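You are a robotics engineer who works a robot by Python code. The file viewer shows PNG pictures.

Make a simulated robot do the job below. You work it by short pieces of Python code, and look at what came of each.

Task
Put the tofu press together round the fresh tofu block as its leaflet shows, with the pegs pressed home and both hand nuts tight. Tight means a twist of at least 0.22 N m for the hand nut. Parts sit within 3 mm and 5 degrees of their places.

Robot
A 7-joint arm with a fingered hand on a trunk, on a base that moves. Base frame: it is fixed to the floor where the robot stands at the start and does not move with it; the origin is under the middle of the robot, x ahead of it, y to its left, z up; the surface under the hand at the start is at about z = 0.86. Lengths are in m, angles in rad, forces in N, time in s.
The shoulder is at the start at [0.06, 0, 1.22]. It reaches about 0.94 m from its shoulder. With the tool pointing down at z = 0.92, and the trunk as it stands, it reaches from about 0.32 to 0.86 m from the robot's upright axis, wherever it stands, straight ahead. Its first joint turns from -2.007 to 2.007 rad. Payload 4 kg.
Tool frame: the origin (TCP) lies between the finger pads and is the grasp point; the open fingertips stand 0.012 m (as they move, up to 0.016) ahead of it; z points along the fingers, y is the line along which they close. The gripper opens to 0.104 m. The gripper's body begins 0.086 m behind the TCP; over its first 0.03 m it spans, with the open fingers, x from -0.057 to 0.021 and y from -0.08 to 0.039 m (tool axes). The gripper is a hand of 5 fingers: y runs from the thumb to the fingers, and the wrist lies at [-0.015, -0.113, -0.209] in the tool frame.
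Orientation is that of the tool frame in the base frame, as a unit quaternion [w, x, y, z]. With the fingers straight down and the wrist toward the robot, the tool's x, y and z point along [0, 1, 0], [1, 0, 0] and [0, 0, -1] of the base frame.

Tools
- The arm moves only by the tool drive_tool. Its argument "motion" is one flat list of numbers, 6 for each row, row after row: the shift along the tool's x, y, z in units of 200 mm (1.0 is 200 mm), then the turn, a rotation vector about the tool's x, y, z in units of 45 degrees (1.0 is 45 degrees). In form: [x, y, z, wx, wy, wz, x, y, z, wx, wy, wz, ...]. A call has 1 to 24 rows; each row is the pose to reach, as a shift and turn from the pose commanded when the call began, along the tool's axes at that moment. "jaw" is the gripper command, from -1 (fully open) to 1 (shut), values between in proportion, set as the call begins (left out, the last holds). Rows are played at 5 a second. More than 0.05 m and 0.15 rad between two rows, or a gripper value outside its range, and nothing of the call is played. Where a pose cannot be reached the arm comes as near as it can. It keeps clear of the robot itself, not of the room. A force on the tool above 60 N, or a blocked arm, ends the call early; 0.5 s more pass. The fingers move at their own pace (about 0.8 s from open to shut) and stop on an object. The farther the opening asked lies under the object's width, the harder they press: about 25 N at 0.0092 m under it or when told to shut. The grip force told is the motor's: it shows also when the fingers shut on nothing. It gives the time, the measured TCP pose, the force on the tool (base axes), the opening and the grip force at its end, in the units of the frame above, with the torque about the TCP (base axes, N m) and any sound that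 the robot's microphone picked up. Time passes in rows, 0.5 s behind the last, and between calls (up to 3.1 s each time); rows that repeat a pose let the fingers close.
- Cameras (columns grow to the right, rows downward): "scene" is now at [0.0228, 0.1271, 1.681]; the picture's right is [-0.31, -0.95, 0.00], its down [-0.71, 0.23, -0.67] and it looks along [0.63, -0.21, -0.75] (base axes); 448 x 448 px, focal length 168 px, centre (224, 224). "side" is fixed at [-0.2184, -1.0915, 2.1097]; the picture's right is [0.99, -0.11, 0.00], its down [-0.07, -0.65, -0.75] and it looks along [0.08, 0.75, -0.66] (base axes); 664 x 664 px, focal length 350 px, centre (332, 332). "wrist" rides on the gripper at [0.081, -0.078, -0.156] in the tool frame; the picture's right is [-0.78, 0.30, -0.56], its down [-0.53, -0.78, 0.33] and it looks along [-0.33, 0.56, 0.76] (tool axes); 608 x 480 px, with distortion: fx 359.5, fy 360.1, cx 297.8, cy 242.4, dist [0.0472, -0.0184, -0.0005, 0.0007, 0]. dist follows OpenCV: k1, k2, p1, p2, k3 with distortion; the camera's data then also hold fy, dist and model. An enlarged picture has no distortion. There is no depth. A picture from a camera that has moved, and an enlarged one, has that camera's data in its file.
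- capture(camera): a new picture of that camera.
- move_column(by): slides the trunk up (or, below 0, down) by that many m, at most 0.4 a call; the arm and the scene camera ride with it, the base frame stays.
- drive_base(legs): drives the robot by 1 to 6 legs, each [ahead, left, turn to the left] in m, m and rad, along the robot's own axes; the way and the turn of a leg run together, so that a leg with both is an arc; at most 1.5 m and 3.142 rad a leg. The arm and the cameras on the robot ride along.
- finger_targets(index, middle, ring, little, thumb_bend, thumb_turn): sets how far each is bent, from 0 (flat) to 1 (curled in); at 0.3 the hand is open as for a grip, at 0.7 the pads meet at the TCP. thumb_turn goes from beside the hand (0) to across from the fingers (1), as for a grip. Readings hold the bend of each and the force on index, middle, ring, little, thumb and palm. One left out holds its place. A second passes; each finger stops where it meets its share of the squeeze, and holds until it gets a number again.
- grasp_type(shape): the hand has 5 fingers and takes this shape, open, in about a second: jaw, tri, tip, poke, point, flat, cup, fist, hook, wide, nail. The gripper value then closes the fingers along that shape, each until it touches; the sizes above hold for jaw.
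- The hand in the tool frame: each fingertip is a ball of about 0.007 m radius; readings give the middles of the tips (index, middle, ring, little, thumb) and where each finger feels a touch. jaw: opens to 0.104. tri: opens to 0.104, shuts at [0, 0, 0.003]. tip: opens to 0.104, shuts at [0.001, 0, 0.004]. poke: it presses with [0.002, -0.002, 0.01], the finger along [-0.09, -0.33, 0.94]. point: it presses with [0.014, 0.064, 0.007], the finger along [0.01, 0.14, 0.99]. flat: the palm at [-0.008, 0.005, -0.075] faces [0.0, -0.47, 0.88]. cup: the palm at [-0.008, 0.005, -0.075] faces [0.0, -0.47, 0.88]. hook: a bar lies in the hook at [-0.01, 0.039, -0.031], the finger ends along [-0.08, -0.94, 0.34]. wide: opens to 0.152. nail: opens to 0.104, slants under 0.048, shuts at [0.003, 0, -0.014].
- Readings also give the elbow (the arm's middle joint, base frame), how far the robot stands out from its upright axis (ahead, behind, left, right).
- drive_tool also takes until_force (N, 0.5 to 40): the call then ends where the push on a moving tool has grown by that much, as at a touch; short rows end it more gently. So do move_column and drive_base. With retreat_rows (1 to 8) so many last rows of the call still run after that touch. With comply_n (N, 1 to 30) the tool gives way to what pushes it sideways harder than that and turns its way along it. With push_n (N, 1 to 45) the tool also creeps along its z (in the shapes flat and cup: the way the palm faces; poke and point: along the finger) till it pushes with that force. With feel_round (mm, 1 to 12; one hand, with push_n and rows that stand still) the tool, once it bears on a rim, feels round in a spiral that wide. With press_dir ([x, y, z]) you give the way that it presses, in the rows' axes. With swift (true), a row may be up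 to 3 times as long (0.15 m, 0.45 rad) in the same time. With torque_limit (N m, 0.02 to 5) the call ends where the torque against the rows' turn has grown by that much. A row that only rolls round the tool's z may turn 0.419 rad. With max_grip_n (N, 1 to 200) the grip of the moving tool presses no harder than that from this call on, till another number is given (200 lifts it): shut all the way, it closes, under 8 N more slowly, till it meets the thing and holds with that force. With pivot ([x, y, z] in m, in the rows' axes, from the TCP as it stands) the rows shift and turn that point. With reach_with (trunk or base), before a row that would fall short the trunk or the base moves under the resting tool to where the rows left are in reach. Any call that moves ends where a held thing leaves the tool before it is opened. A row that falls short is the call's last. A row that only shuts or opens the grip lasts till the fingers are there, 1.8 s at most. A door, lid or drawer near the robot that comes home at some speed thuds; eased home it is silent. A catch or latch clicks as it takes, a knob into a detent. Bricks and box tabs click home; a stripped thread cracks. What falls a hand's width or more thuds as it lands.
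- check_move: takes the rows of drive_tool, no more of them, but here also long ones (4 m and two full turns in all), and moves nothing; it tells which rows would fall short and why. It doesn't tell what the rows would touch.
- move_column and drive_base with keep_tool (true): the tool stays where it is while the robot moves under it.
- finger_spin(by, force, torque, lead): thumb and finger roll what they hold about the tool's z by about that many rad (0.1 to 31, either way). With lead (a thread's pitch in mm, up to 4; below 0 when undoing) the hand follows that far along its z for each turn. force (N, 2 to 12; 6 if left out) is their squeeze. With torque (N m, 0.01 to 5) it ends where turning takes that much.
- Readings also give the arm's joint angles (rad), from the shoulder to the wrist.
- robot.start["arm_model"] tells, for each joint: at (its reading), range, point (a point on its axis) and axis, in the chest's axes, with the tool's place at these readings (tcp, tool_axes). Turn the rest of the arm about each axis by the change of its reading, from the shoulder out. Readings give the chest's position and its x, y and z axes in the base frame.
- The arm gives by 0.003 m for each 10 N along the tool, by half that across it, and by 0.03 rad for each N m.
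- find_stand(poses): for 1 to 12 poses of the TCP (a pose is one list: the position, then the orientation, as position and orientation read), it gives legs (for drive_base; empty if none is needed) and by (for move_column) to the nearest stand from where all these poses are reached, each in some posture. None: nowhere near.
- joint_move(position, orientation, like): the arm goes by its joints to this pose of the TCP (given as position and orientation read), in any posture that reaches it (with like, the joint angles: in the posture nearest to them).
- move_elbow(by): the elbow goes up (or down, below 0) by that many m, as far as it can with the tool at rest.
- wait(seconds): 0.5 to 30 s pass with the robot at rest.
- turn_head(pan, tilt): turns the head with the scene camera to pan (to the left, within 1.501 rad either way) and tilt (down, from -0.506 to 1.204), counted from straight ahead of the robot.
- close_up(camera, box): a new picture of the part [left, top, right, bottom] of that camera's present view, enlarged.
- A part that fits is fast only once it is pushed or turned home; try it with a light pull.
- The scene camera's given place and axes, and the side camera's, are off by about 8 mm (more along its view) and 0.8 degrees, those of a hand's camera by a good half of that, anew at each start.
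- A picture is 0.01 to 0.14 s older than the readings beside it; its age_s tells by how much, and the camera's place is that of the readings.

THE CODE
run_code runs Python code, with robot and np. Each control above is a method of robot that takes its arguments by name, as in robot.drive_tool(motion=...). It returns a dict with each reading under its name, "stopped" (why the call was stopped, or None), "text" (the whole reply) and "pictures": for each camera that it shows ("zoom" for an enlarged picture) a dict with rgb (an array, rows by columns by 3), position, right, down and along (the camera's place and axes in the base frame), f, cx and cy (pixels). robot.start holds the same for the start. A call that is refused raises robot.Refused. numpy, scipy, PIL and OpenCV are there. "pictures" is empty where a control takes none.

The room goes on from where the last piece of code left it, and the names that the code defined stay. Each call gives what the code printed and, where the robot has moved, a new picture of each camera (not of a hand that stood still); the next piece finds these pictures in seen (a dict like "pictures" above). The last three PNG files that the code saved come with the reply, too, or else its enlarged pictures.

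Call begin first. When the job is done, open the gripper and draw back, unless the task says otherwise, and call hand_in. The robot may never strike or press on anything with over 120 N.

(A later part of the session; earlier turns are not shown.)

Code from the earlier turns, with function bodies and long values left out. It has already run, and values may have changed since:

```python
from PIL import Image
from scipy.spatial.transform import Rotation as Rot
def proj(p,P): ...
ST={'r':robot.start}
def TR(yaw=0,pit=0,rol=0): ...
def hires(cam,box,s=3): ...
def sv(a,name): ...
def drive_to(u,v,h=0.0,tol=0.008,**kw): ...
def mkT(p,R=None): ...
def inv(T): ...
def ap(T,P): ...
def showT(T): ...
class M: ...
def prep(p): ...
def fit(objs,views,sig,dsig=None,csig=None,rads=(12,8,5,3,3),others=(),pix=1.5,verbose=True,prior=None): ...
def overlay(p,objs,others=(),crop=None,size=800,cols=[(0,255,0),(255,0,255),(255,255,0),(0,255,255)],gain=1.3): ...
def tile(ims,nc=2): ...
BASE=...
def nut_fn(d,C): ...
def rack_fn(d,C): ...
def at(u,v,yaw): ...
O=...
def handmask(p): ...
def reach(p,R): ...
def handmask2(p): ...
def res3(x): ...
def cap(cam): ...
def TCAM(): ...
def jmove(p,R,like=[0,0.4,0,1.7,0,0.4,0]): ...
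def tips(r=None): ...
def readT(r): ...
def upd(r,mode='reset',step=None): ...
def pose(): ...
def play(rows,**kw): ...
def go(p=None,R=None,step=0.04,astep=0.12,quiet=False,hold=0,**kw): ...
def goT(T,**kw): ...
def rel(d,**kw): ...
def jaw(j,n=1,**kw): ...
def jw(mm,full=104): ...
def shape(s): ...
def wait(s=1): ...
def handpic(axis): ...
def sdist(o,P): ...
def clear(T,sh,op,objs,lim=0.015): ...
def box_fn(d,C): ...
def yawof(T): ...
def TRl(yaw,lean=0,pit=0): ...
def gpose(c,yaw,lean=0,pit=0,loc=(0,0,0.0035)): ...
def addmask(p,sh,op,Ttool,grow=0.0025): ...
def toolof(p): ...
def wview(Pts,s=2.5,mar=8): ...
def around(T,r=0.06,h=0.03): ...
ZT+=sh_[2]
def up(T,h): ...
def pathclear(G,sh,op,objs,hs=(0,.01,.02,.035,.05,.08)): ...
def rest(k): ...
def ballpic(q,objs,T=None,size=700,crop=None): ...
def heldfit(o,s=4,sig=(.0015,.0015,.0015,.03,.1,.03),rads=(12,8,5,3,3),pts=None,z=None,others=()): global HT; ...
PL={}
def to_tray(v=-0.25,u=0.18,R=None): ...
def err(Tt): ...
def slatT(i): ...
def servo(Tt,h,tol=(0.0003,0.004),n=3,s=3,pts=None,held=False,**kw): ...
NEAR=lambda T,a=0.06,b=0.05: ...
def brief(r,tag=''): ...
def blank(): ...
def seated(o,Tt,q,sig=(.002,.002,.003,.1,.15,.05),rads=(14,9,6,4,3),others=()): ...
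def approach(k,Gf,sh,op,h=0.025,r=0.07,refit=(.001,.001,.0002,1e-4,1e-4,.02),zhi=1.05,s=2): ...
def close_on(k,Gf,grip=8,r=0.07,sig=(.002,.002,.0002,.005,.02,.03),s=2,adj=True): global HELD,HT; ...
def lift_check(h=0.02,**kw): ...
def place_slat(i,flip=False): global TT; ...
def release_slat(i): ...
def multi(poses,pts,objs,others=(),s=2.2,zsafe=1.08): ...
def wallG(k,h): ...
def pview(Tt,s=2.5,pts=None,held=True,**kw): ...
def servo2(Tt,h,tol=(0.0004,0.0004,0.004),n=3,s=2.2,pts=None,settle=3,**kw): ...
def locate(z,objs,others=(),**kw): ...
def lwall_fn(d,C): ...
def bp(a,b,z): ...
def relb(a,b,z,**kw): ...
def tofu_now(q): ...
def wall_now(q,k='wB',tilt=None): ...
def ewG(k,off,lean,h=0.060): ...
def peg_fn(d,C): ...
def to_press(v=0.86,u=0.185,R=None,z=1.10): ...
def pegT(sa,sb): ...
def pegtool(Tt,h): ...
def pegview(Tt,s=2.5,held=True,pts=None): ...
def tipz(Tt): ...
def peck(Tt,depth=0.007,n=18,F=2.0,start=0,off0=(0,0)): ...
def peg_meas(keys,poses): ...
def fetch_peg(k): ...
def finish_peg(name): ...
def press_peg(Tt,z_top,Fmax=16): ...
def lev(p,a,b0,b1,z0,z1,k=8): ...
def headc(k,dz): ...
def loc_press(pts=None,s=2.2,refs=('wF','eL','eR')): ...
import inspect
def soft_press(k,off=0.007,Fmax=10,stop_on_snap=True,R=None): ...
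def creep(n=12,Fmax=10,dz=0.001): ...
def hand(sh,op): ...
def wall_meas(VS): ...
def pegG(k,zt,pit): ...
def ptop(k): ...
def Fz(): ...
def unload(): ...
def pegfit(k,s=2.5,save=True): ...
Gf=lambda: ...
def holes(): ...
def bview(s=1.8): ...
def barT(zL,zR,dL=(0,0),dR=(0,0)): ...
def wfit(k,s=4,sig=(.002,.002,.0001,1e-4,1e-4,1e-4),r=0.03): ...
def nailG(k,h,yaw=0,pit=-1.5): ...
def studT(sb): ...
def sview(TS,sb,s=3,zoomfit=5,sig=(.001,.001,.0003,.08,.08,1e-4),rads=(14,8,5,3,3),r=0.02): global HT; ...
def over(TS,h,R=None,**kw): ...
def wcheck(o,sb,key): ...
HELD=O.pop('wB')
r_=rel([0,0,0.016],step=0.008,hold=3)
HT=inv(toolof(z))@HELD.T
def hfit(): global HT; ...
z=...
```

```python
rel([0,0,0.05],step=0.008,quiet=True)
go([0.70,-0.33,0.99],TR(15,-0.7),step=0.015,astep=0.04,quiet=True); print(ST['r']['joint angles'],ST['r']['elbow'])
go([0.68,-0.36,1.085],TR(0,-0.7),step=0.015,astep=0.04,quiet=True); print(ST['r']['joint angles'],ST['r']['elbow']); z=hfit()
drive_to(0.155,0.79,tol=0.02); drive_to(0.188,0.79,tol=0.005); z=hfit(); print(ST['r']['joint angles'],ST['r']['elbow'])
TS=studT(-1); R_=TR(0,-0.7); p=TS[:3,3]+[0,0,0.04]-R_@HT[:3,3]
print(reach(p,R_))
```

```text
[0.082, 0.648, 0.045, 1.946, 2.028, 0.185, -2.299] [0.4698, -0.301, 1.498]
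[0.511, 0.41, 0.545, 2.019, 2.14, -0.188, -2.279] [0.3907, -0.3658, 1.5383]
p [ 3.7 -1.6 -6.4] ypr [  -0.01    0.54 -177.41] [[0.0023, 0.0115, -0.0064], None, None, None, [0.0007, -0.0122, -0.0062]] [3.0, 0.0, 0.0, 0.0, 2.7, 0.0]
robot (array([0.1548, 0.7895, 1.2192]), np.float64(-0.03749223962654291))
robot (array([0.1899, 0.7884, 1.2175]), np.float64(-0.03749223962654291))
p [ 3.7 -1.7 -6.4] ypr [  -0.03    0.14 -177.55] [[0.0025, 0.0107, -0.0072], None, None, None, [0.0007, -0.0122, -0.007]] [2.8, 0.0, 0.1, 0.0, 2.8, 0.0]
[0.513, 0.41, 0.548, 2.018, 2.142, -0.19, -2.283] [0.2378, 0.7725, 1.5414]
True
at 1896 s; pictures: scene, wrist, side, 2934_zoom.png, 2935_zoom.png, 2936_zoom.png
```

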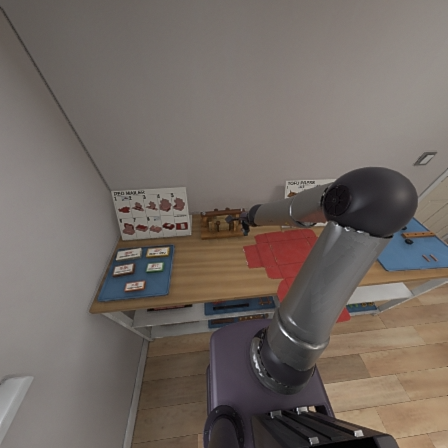

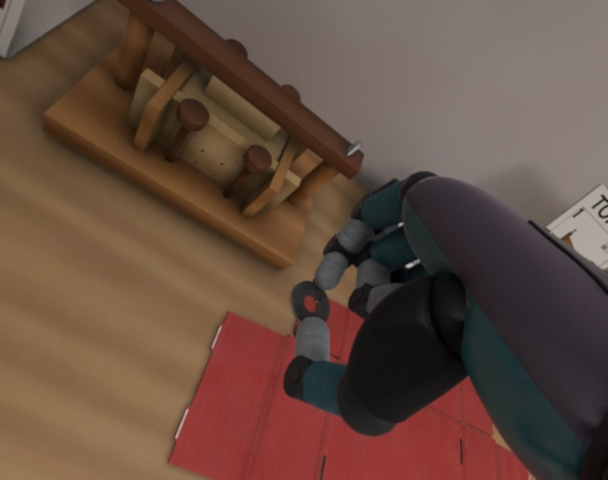

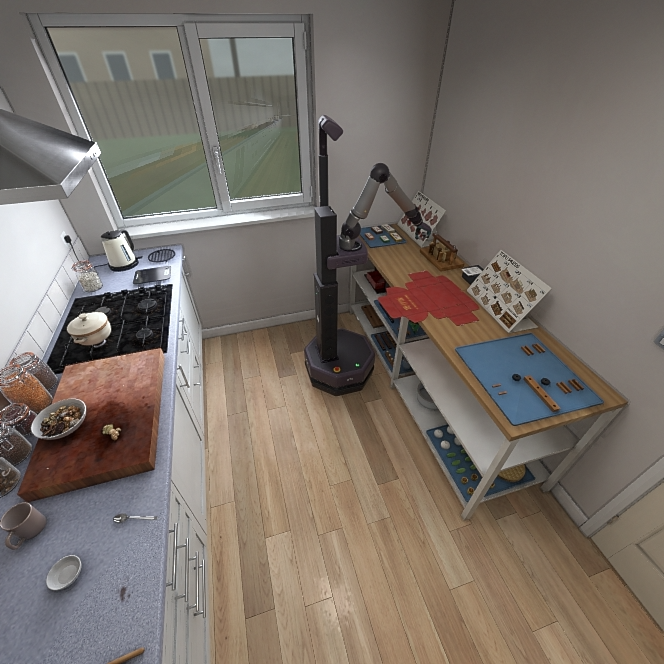

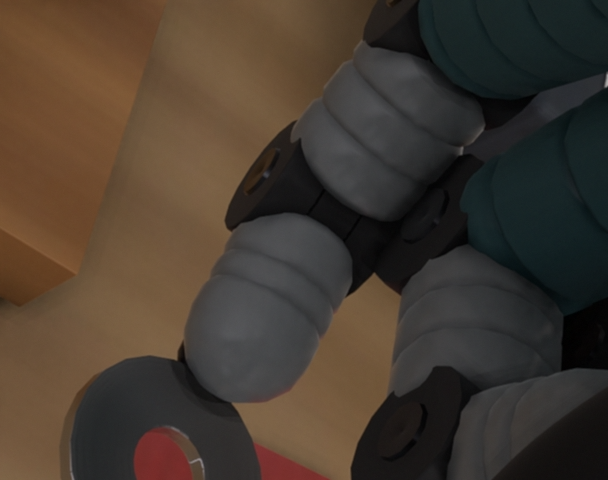

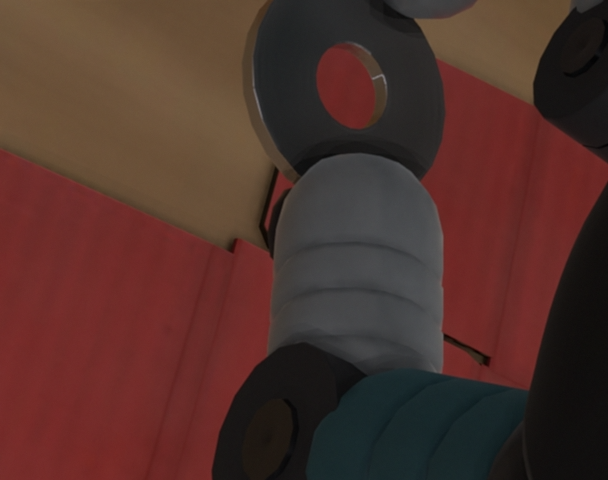

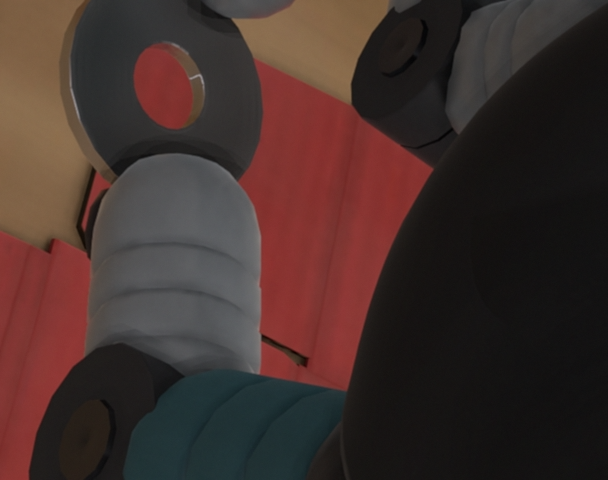

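```python
HT[:3,3]+=np.array([-0.0003,0.0003,0.0006])
go([p[0]-0.1,p[1],1.085],R_,step=0.015,quiet=True); go(p,R_,step=0.012,hold=2,until_force=3); print(ST['r']['joint angles'],ST['r']['elbow'])
def sview(TS,sb,s=3,sig=(.001,.001,.0003,.08,.08,1e-4),rads=(14,8,5,3,3),r=0.02):
    global HT
    HELD.T=ST['E']@HT
    z=wview(np.vstack([ap(BASE.T,[[a,sb*0.115+b,zz] for a in(-.07,.06) for b in((-.06,.035) if sb>0 else (-.035,.12)) for zz in(0.0,0.13)]),around(HELD.T,r)]),s)
    q,dd=locate(z,[BASE]+list(PL.values()),others=[HELD])
    Tt=toolof(q); HELD.T=Tt@HT; fit(HELD,[q],sig,rads=rads,verbose=False); HT=inv(Tt)@HELD.T
    e=ap(inv(TS),(ST['E']@HT)[:3,3])*1000; print('   in hand',showT(HT),' vs stud top',e.round(2),'tilt',np.degrees((TS[:3,:3].T@(ST['E']@HT)[:3,2])[:2]).round(1)); return q,e
q,e=sview(TS,-1)
over(TS,0.012,step=0.008,hold=1,quiet=True,until_force=2); q,e=sview(TS,-1)
for it in range(3):
    over(TS,0.003,step=0.003,hold=2,quiet=True,until_force=2); q,e=sview(TS,-1)
    if np.hypot(*e[:2])<0.4: break
sv(overlay(q,[HELD,BASE,PL['bar']],crop=around(HELD.T,0.035),others=list(PL.values()),size=1000),'a.png')
```

```text
p [ 965.4  747.9 1055.4] ypr [-0.3 -0.6  0. ] F [0.1 0.1 0.1] T [ 0.02 -0.   -0.03] op 0.0164 g 2.6 ff [2.9, 0.0, 0.0, 0.1, 2.7, 0.0]
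[0.438, 1.077, 0.735, 1.059, 2.206, -0.593, -2.74] [0.4042, 0.7356, 1.386]
locate: n 606 med 0.46 tool seen - believed [ 0.4 -0.1  0.6] [-0.2 -2.9 -1.2]
   in hand p [ 3.4 -1.2 -5.8] ypr [  -0.05   -0.55 -178.14]  vs stud top [ 1.99 -0.74 40.47] tilt [1.  0.5]
locate: n 590 med 0.47 tool seen - believed [-0.4  0.3  0.2] [-0.6 -1.9 -0.2]
   in hand p [ 3.4 -1.3 -5.8] ypr [  -0.07   -1.1  -178.07]  vs stud top [-0.36  0.46 11.99] tilt [1.  1.1]
locate: n 569 med 0.40 tool seen - believed [-1.4 -0.7  0.2] [-0.3 -0.8 -0.3]
   in hand p [ 3.4 -1.3 -5.8] ypr [  -0.08   -1.36 -177.93]  vs stud top [-1.61 -0.59  3.  ] tilt [1.2 1.4]
locate: n 565 med 0.39 tool seen - believed [1.  0.3 0. ] [-0.3 -0.9  0.1]
   in hand p [ 3.4 -1.3 -5.8] ypr [  -0.08   -1.25 -177.82]  vs stud top [1.11 0.41 2.97] tilt [1.3 1.2]
locate: n 569 med 0.40 tool seen - believed [-0.2  0.3  0.1] [-0.2 -0.2 -0.2]
   in hand p [ 3.4 -1.3 -5.8] ypr [  -0.08   -1.34 -177.8 ]  vs stud top [-0.25  0.39  2.99] tilt [1.3 1.3]
at 1909 s; pictures: scene, wrist, side, a.png
```

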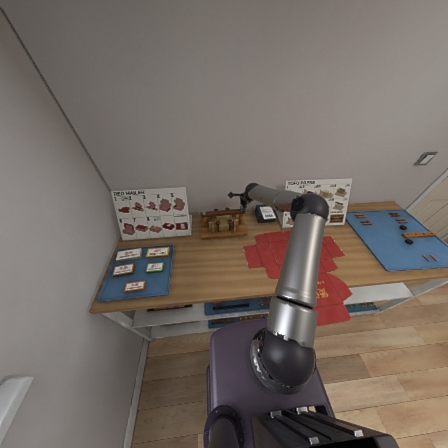

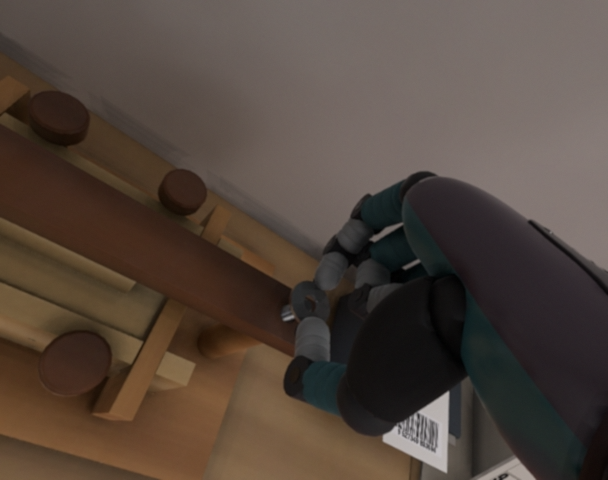

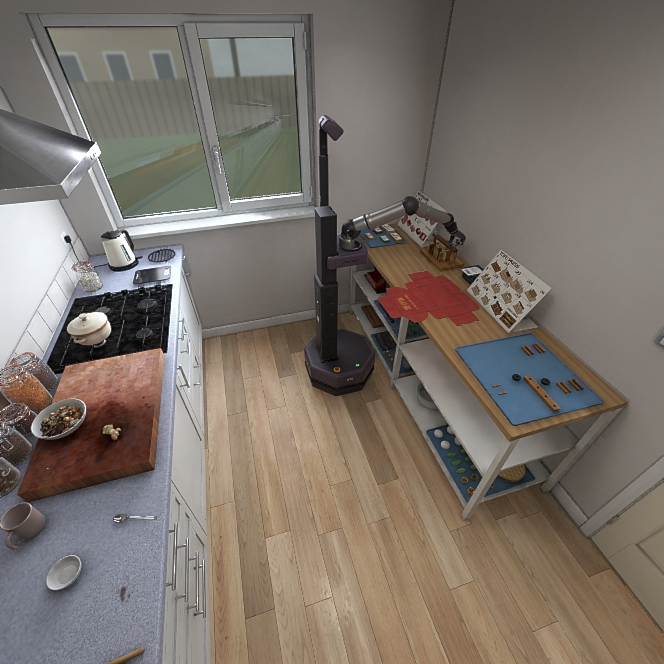

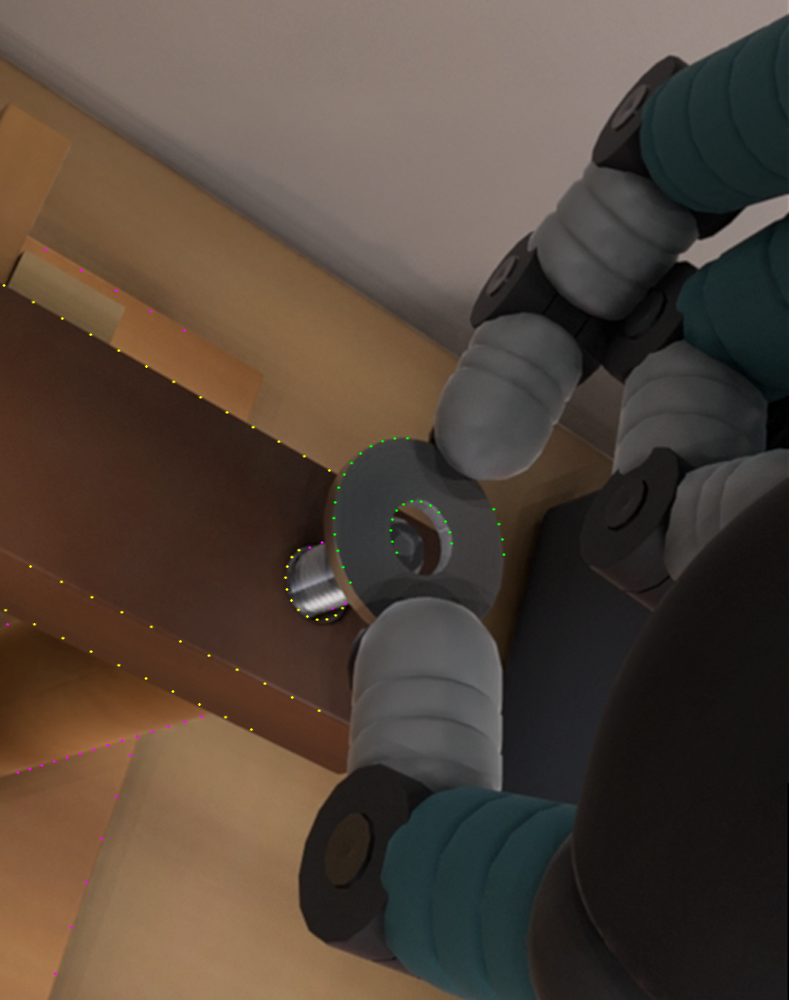

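```python
r_=over(TS,0.001,step=0.0007,hold=2,until_force=1.5,quiet=True); q,e=sview(TS,-1)
r_=over(TS,-0.0015,step=0.0006,hold=2,until_force=1.5); q,e=sview(TS,-1); print(r_.get('touch'))
z=wview(around(HELD.T,0.02),6); sv((z['rgb']*1.5).clip(0,255).astype(np.uint8),'a.png')
```

```text
locate: n 563 med 0.40 tool seen - believed [ 0.  -0.1  0.7] [-0.2 -0.7  0.3]
   in hand p [ 3.4 -1.3 -5.8] ypr [  -0.08   -1.24 -177.9 ]  vs stud top [-0.03 -0.1   1.69] tilt [1.2 1.3]
 p [ 964.8  747.  1015.3] ypr [-0.3 -0.6 -0.1] F [0.2 0.  0.1] T [ 0.02  0.01 -0.01] op 0.0164 g 3.0 ff [2.9, 0.1, 0.0, 0.1, 3.5, 0.0]
locate: n 558 med 0.41 tool seen - believed [ 0.5 -0.3  0.4] [ 0.1 -0.5  0.1]
   in hand p [ 3.4 -1.4 -5.8] ypr [  -0.08   -1.33 -177.54]  vs stud top [ 0.55 -0.47 -1.13] tilt [1.6 1.3]
[[0.0023, 0.0111, -0.0065], None, None, None, [0.0018, -0.0124, -0.0067]]
at 1912 s; pictures: scene, wrist, side, a.png
```

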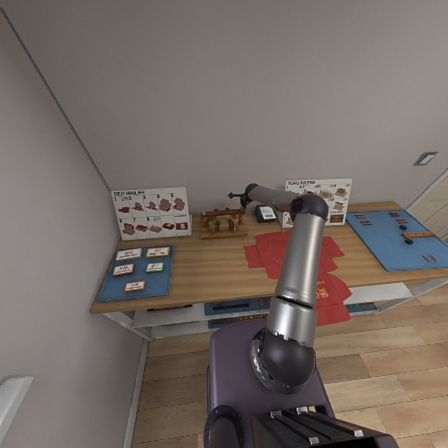

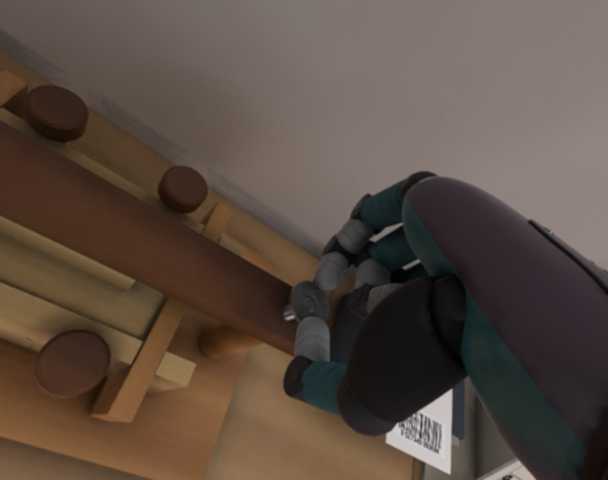

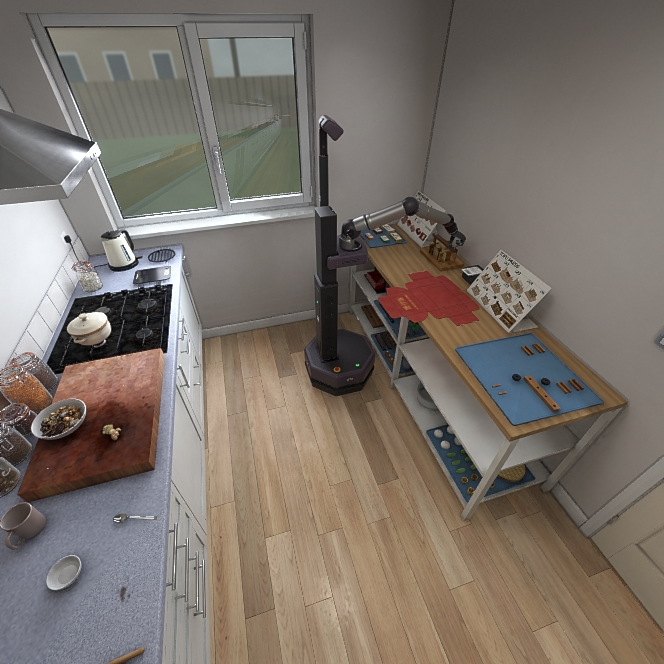

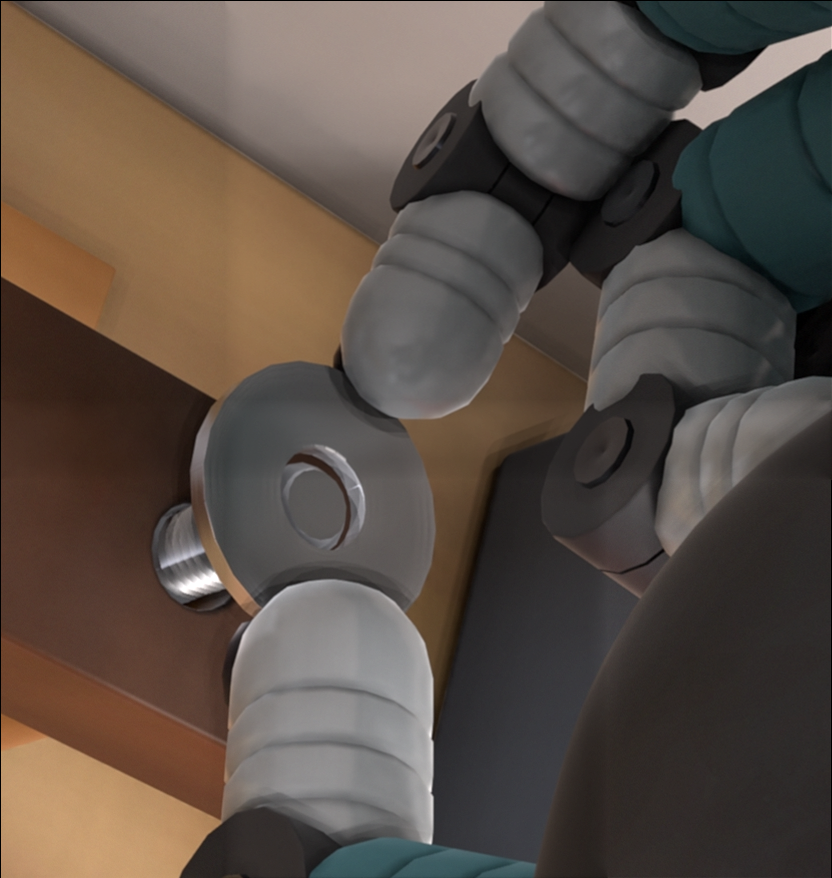

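```python
r_=over(TS,-0.0018,step=0.0006,hold=2,until_force=2,quiet=True)
r_=over(TS,-0.0055,step=0.0006,hold=1,until_force=2); q,e=sview(TS,-1); print(r_.get('touch'))
z=wview(around(HELD.T,0.02),5); sv((z['rgb']*1.5).clip(0,255).astype(np.uint8),'a.png')
```

```text
p [ 963.5  748.  1010.3] ypr [-0.3 -0.6 -0.1] F [-1.2 -0.5 -0.6] T [-0.   -0.02  0.01] op 0.0164 g 2.9 ff [2.9, 0.0, 0.0, 0.0, 3.0, 0.0]
locate: n 553 med 0.45 tool seen - believed [-0.6  0.1  0.6] [-0.5 -0.9  0.3]
   in hand p [ 3.5 -1.3 -5.8] ypr [  -0.09   -1.61 -177.08]  vs stud top [-0.51  0.13 -4.91] tilt [2.  1.6]
[[0.0013, 0.011, -0.0073], None, None, None, [0.0011, -0.0124, -0.0066]]
at 1914 s; pictures: scene, wrist, side, a.png
```

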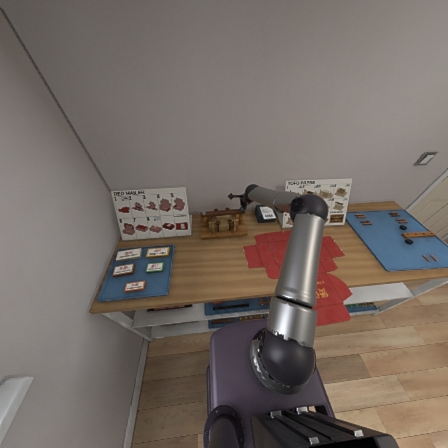

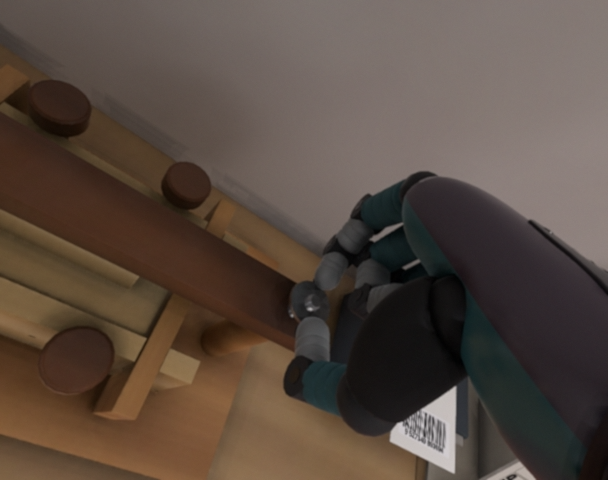

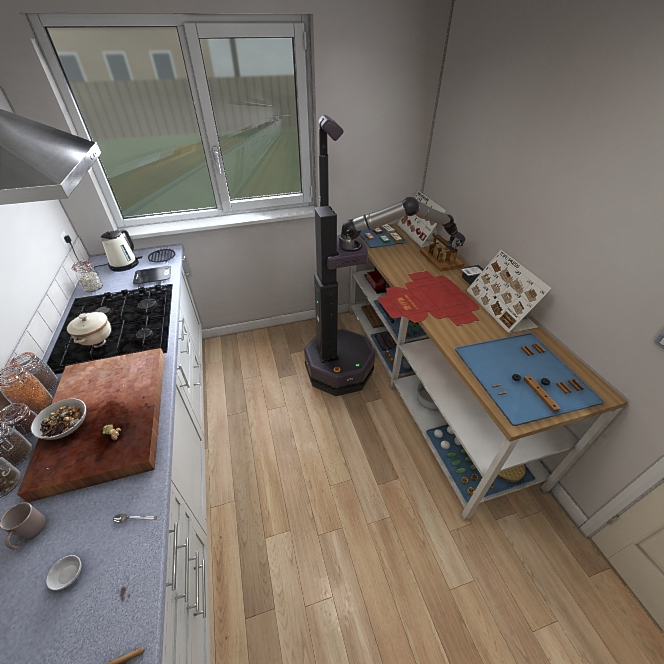

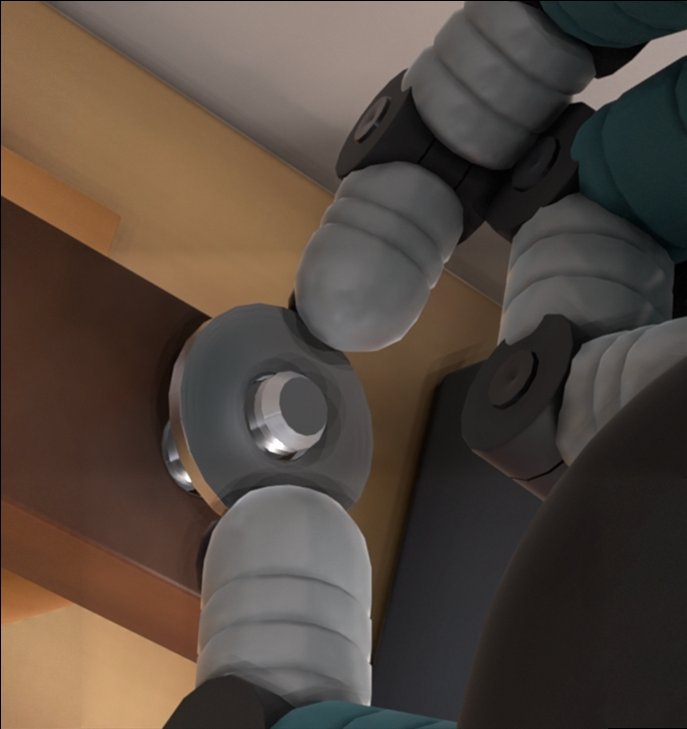

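```python
r_=relb(0.2,0,-11.5,step=0.001,hold=1,until_force=3); q,e=sview(TS,-1); print(r_.get('touch'))
r_=jaw(jw(32),n=4); brief(r_)
rel([0,0,0.04],step=0.005,until_force=3,quiet=True)
wcheck(HELD,-1,'kR')
```

```text
p [964.4 748.3 999.8] ypr [-0.3 -0.6 -0.1] F [-0.4 -0.7  0.7] T [-0.02 -0.03  0.02] op 0.0164 g 2.6 ff [3.1, 0.0, 0.0, 0.1, 2.8, 0.0]
locate: n 545 med 0.45 tool seen - believed [ 0.3 -0.4  0.5] [ 0.1 -0.8 -0. ]
   in hand p [ 3.6 -1.3 -5.8] ypr [  -0.08   -1.34 -178.45]  vs stud top [  0.06  -0.02 -15.92] tilt [0.6 1.4]
[[0.0019, 0.0115, -0.0078], None, None, None, [0.0012, -0.012, -0.0072]]
 p [964.3 747.4 998. ] ypr [-0.3 -0.6 -0.1] F [0.  0.2 0.1] T [ 0.01 -0.    0.02] op 0.0309 g 0.1 ff [0.0, 0.0, 0.1, 0.0, 0.0, 0.0]
locate: n 346 med 0.45 tool seen - believed [ 0.2 -0.1 -1.1] [ 0.  -0.   0.1]
fit n 42 med|r| 0.47 inl 0.95
   p [ 962.3  751.1 1004.3] ypr [ 1.82 -1.14 -0.95] d [ -0.2  -0.1   1.2 -16.5 -19.9   0. ] sd [ 0.3  0.3  0.7 27.3 27.9  0.1]
kR p [  -0.2 -115.1  113.7] ypr [ 0.01 -1.14 -0.95]
at 1921 s; pictures: scene, wrist, side, a.png
```

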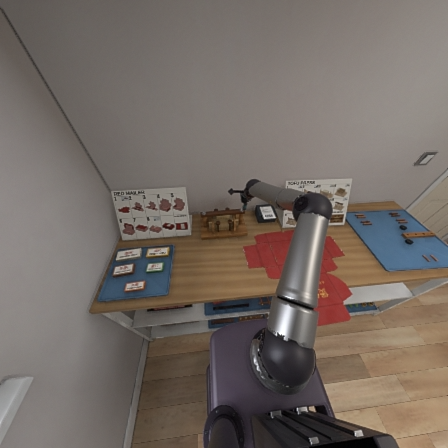

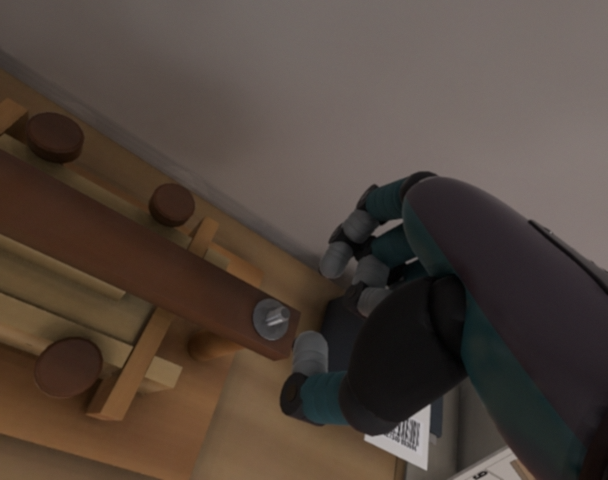

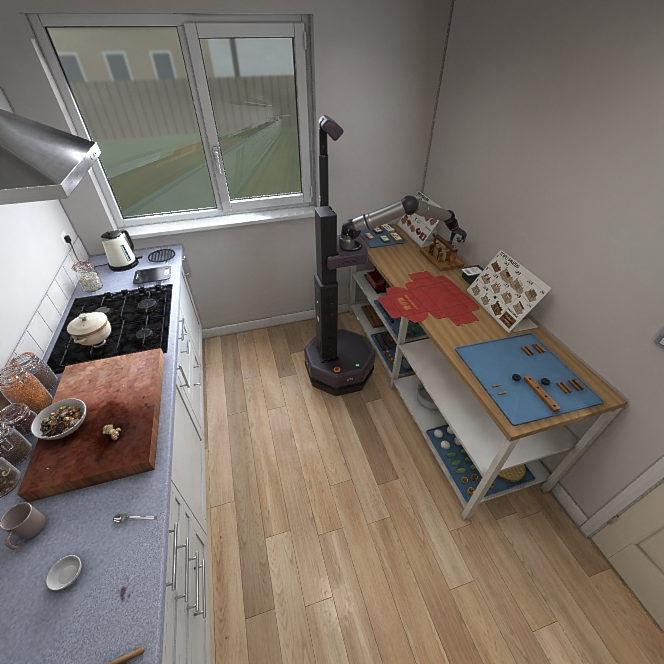

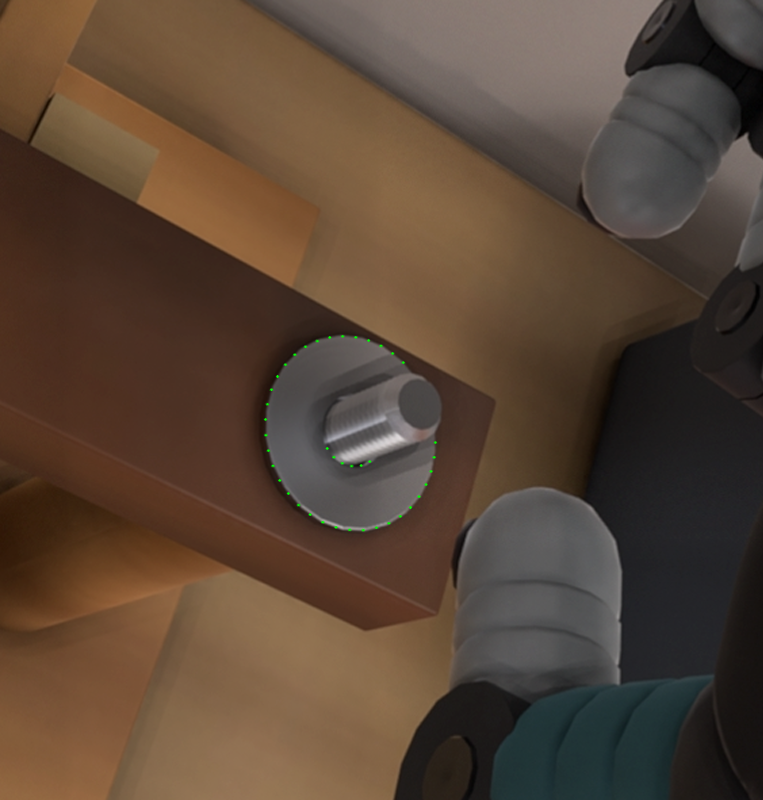

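```python
to_tray(0.15,0.15)
shape('tri')
go([0.74,0.10,1.06],TR(0,-40),hold=1,quiet=True)
w=cap('wrist'); sv(w['rgb'],'a.png')
uv=proj(w,np.array([[0.93,0.05,0.87],[0.93,0.455,0.87],[1.03,0.05,1.14],[1.03,0.455,1.14]])); print(uv)
```

```text
p [ 710.3  789.4 1121.4] ypr [-0.   0.2 -0.1] F [-0.1  1.  -1. ] T [ 0.02 -0.02  0.03] op 0.0309 g 0.0 ff [0.0, 0.0, 0.1, 0.1, 0.0, 0.0]
   J [0.054, 0.239, 0.017, 2.039, 0.082, 0.22, -0.113]
robot (array([0.1489, 0.1503, 1.2189]), np.float64(-0.11283977027423298))
robot (array([0.1489, 0.1503, 1.2189]), np.float64(-0.11283977027423298))
[[ 215.988   357.6489]
 [-224.7469  140.9549]
 [ 341.6078  155.1732]
 [  -4.195  -131.0794]]
at 1934 s; pictures: scene, wrist, side, a.png
```

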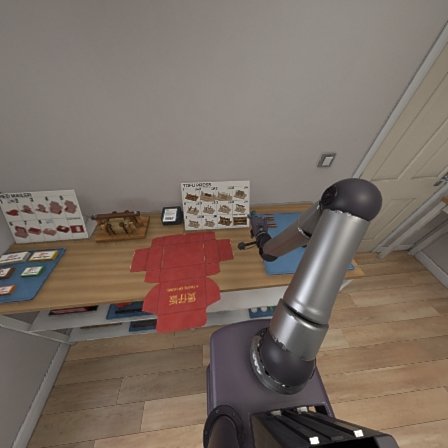

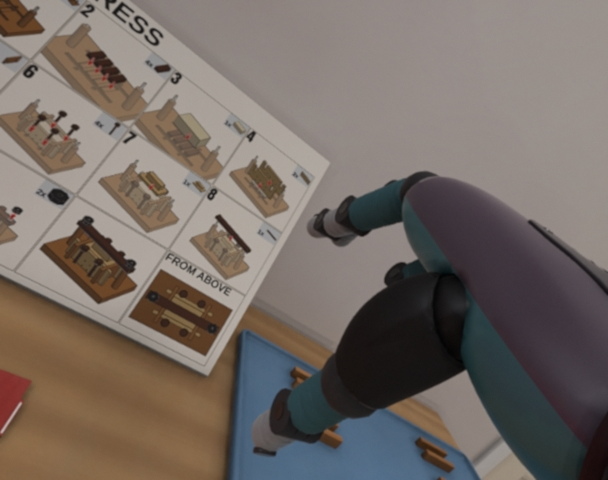

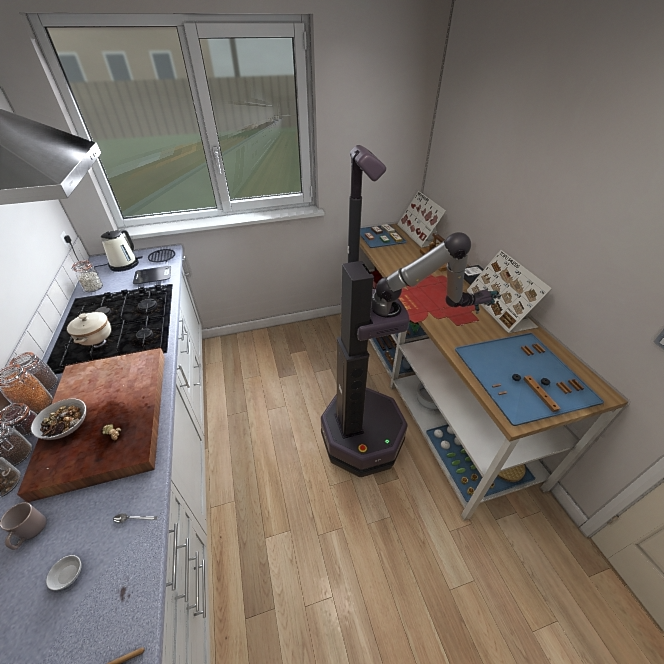

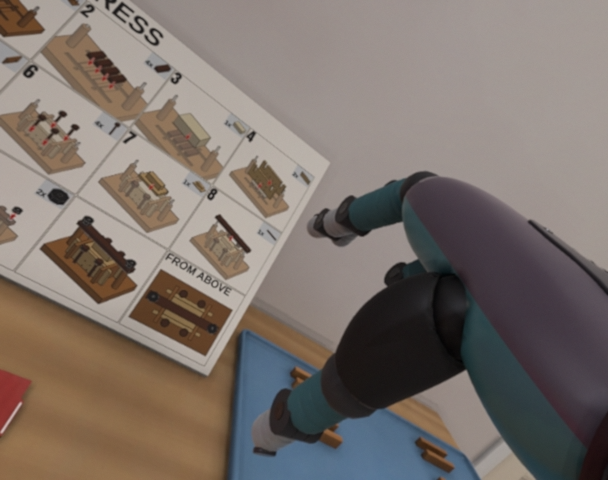

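```python
go([0.74,0.17,1.05],TR(0,-40),hold=1,quiet=True)
z=hires('wrist',[0,170,300,430],4.5); im=Image.fromarray(np.asarray(z['rgb'])).rotate(28,resample=Image.BICUBIC); sv((np.asarray(im)*1.3).clip(0,255).astype(np.uint8),'a.png')
go([0.66,0.15,1.09],TR(0,-10),quiet=True)
drive_to(0.10,-0.25)
go([0.66,-0.29,1.02],TR(0,-25),quiet=True); go([0.66,-0.29,0.965],TR(0,-40),hold=1,until_force=3)
z=wview(np.vstack([around(O[k].T,0.03) for k in ('nA','nB')]),5.5); sv((z['rgb']*1.8).clip(0,255).astype(np.uint8),'b.png')
```

```text
robot (array([ 0.0992, -0.2517,  1.2186]), np.float64(-0.46797493157591674))
 p [ 660.5 -290.   965.3] ypr [  0.1 -39.7  -0.5] F [0.4 0.1 0.8] T [-0.01 -0.02  0.01] op 0.1025 g 0.0 ff [0.0, 0.0, 0.1, 0.1, 0.0, 0.0]
at 1943 s; pictures: scene, wrist, side, a.png, b.png
```

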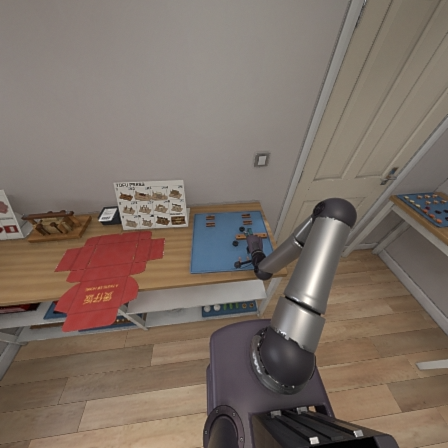

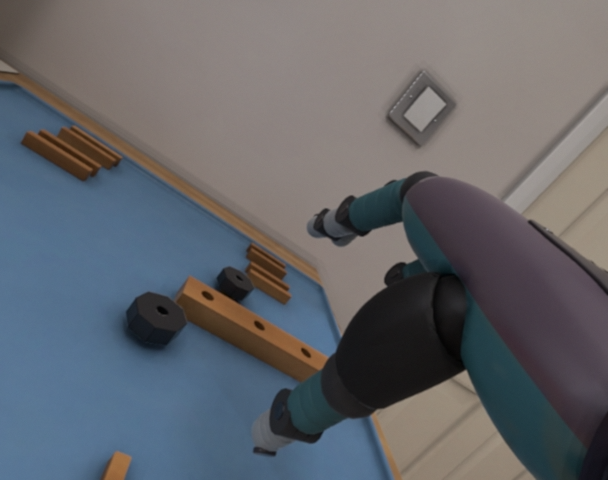

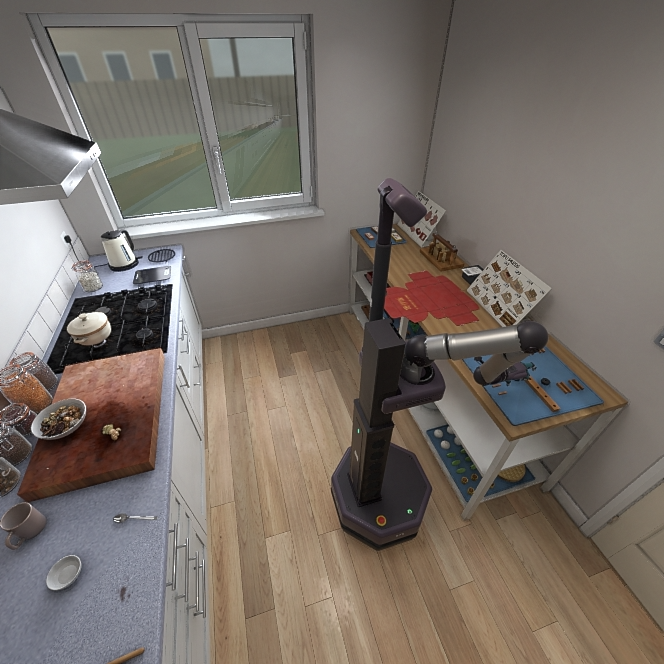

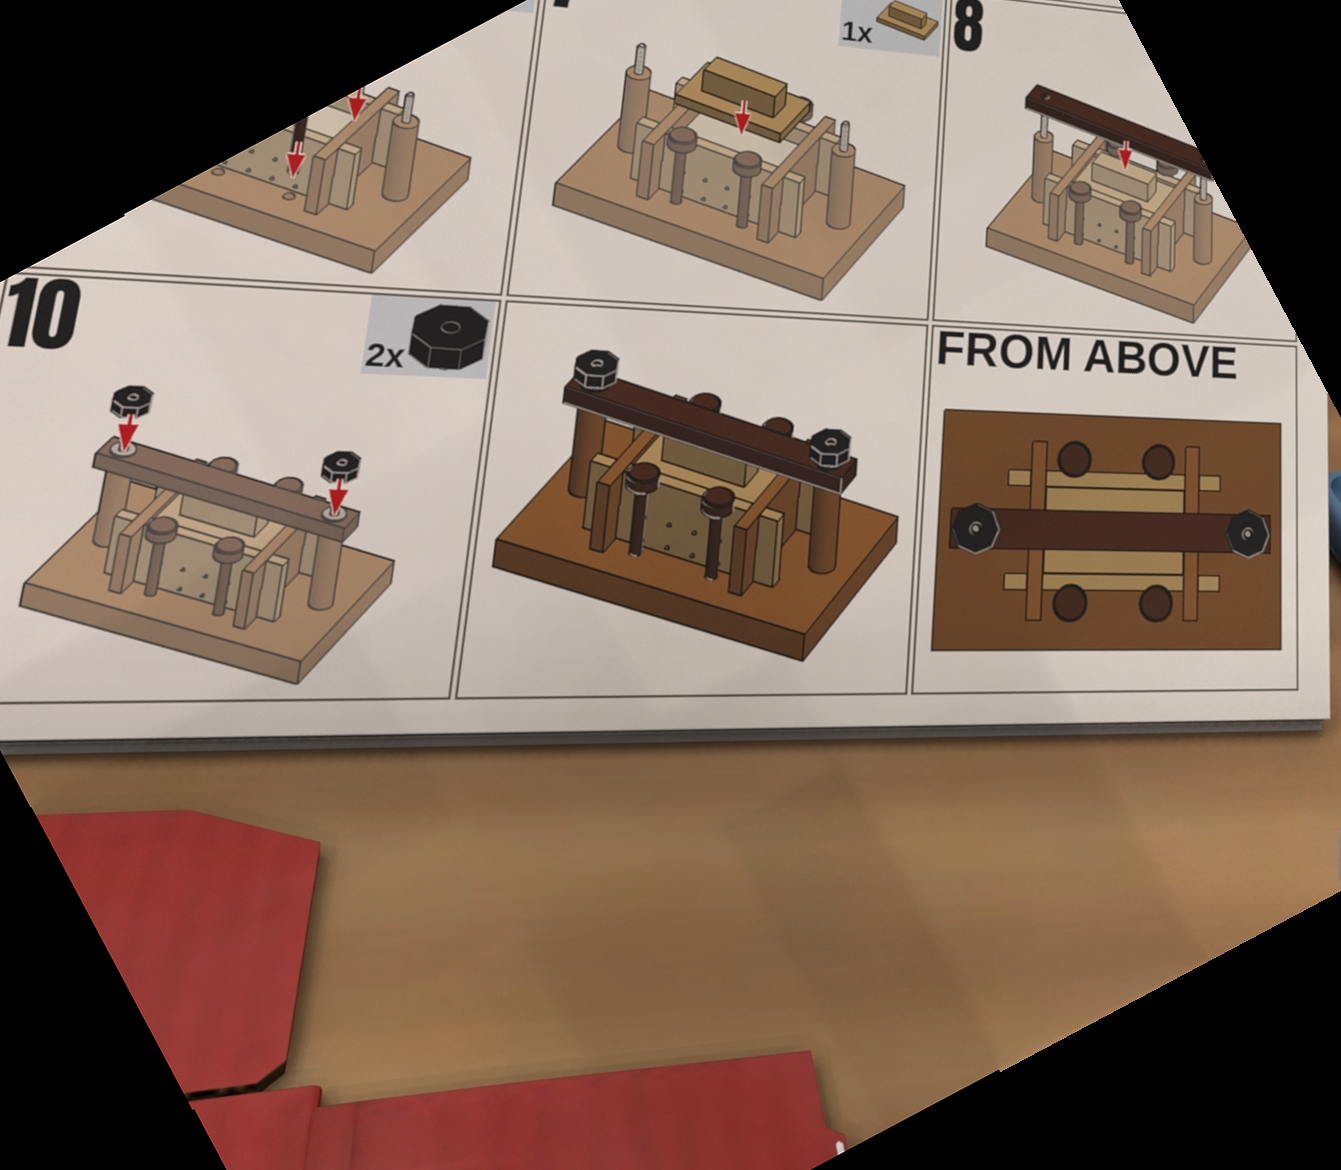

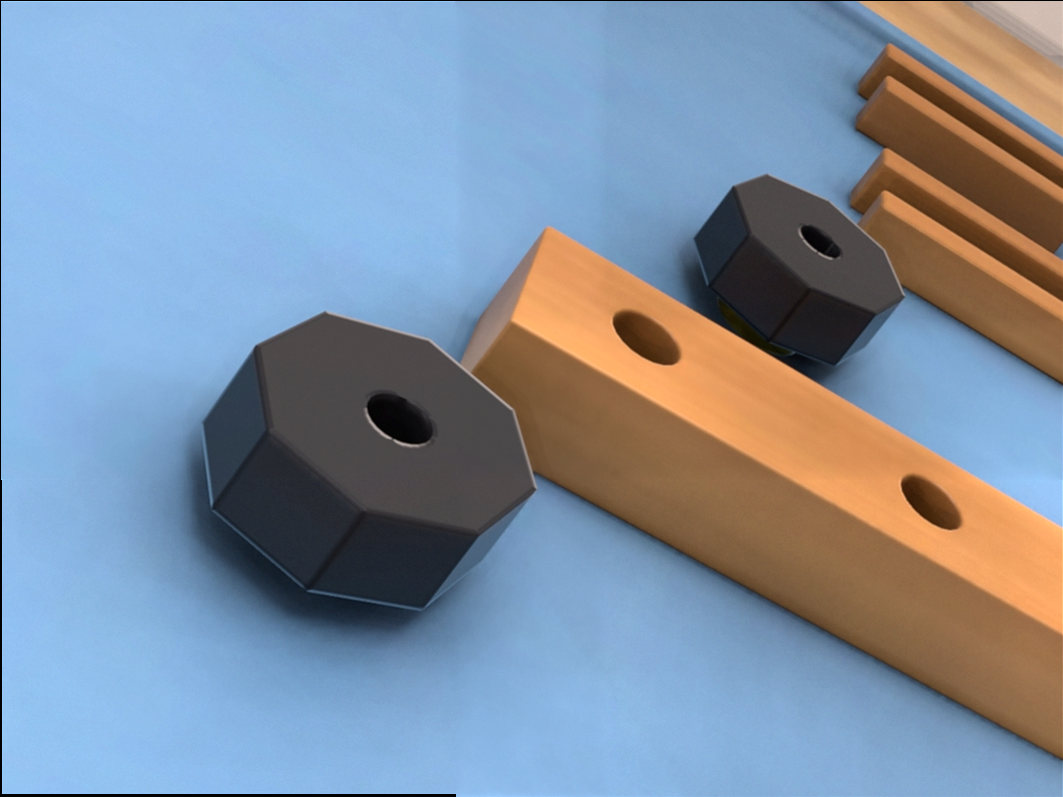

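```python
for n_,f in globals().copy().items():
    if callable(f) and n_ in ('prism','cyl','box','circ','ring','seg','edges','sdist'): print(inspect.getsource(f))
```

```text
at 1943 s; pictures: none, as the robot has not moved
```

```python
def nut_fn2(d,C):
    m=M(); r=d['nf']/2/np.cos(np.pi/8); V=[(r*np.cos(np.pi/8+k*np.pi/4),r*np.sin(np.pi/8+k*np.pi/4)) for k in range(9)]
    for k in range(8):
        for z in(d['nb'],d['nh']): m.seg([*V[k],z],[*V[k+1],z],6)
        m.seg([*V[k],d['nb']],[*V[k],d['nh']],4)
    m.ring([0,0,d['nh']],d['nr'],20)
    rr=d['nf']/2; m.occ.append(('cyl',np.array([0,0,(d['nh']+d['nb'])/2]),np.array([rr,rr,(d['nh']-d['nb'])/2]))); return m.out()
for k in('nA','nB'): O[k].fn=nut_fn2; O[k].dims['nb']=0.005; O[k].T[2,3]=ZT
NP=np.vstack([around(O[k].T,0.04) for k in ('nA','nB','rack')])
VS=[]
for p,R in [([0.66,-0.29,0.965],TR(0,-40)),([0.72,-0.29,0.99],TR(0,-15)),([0.80,-0.29,0.97],TR(0,0)),([0.78,-0.36,0.97],TR(-20,0))]:
    go(p,R,hold=1,quiet=True,jaw=jw(50),until_force=3); z=wview(NP,3); q,dd=locate(z,[O['rack']]); VS.append(q)
VS=fit([O['nA'],O['nB']],VS,(.002,.002,1e-5,1e-4,1e-4,.05),dsig={'nb':.003,'nh':.002,'nf':.001,'nr':.001},csig=(.0005,.0005,.0005,.002,.002,.002),rads=(12,8,5,3,3),others=[O['rack']])
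sv(tile([overlay(v,[O['nA'],O['nB']],others=[O['rack']],size=600,gain=1.8) for v in VS],2),'a.png')
```

```text
locate: n 86 med 0.29 tool seen - believed [1.2 0.5 0. ] [ 0.2 -0.3  0.4]
locate: n 85 med 0.23 tool seen - believed [-0.5  0.9 -0.8] [-0.   0.3  0.9]
locate: n 124 med 0.18 tool seen - believed [-0.4  0.  -0.4] [-0.6 -0.   3.1]
locate: n 120 med 0.10 tool seen - believed [ 1.2 -1.2  1. ] [-0.8 -0.8  0.3]
fit n 821 med|r| 0.49 inl 0.89
   p [ 718.1 -237.9  865.7] ypr [21.96 -0.   -0.  ] d [ 0.1 -0.1  0.  -0.   0.  -9.1] sd [0.4 0.4 0.  0.1 0.1 6.1]
   p [ 828.2 -297.4  865.7] ypr [16.79  0.    0.  ] d [ 0.5 -0.3 -0.   0.   0.   6.7] sd [0.6 0.5 0.  0.1 0.1 8.8]
   {'nb': 6.75, 'nh': 19.2, 'nf': 34.94, 'nr': 4.27}
at 1955 s; pictures: scene, wrist, side, a.png
```

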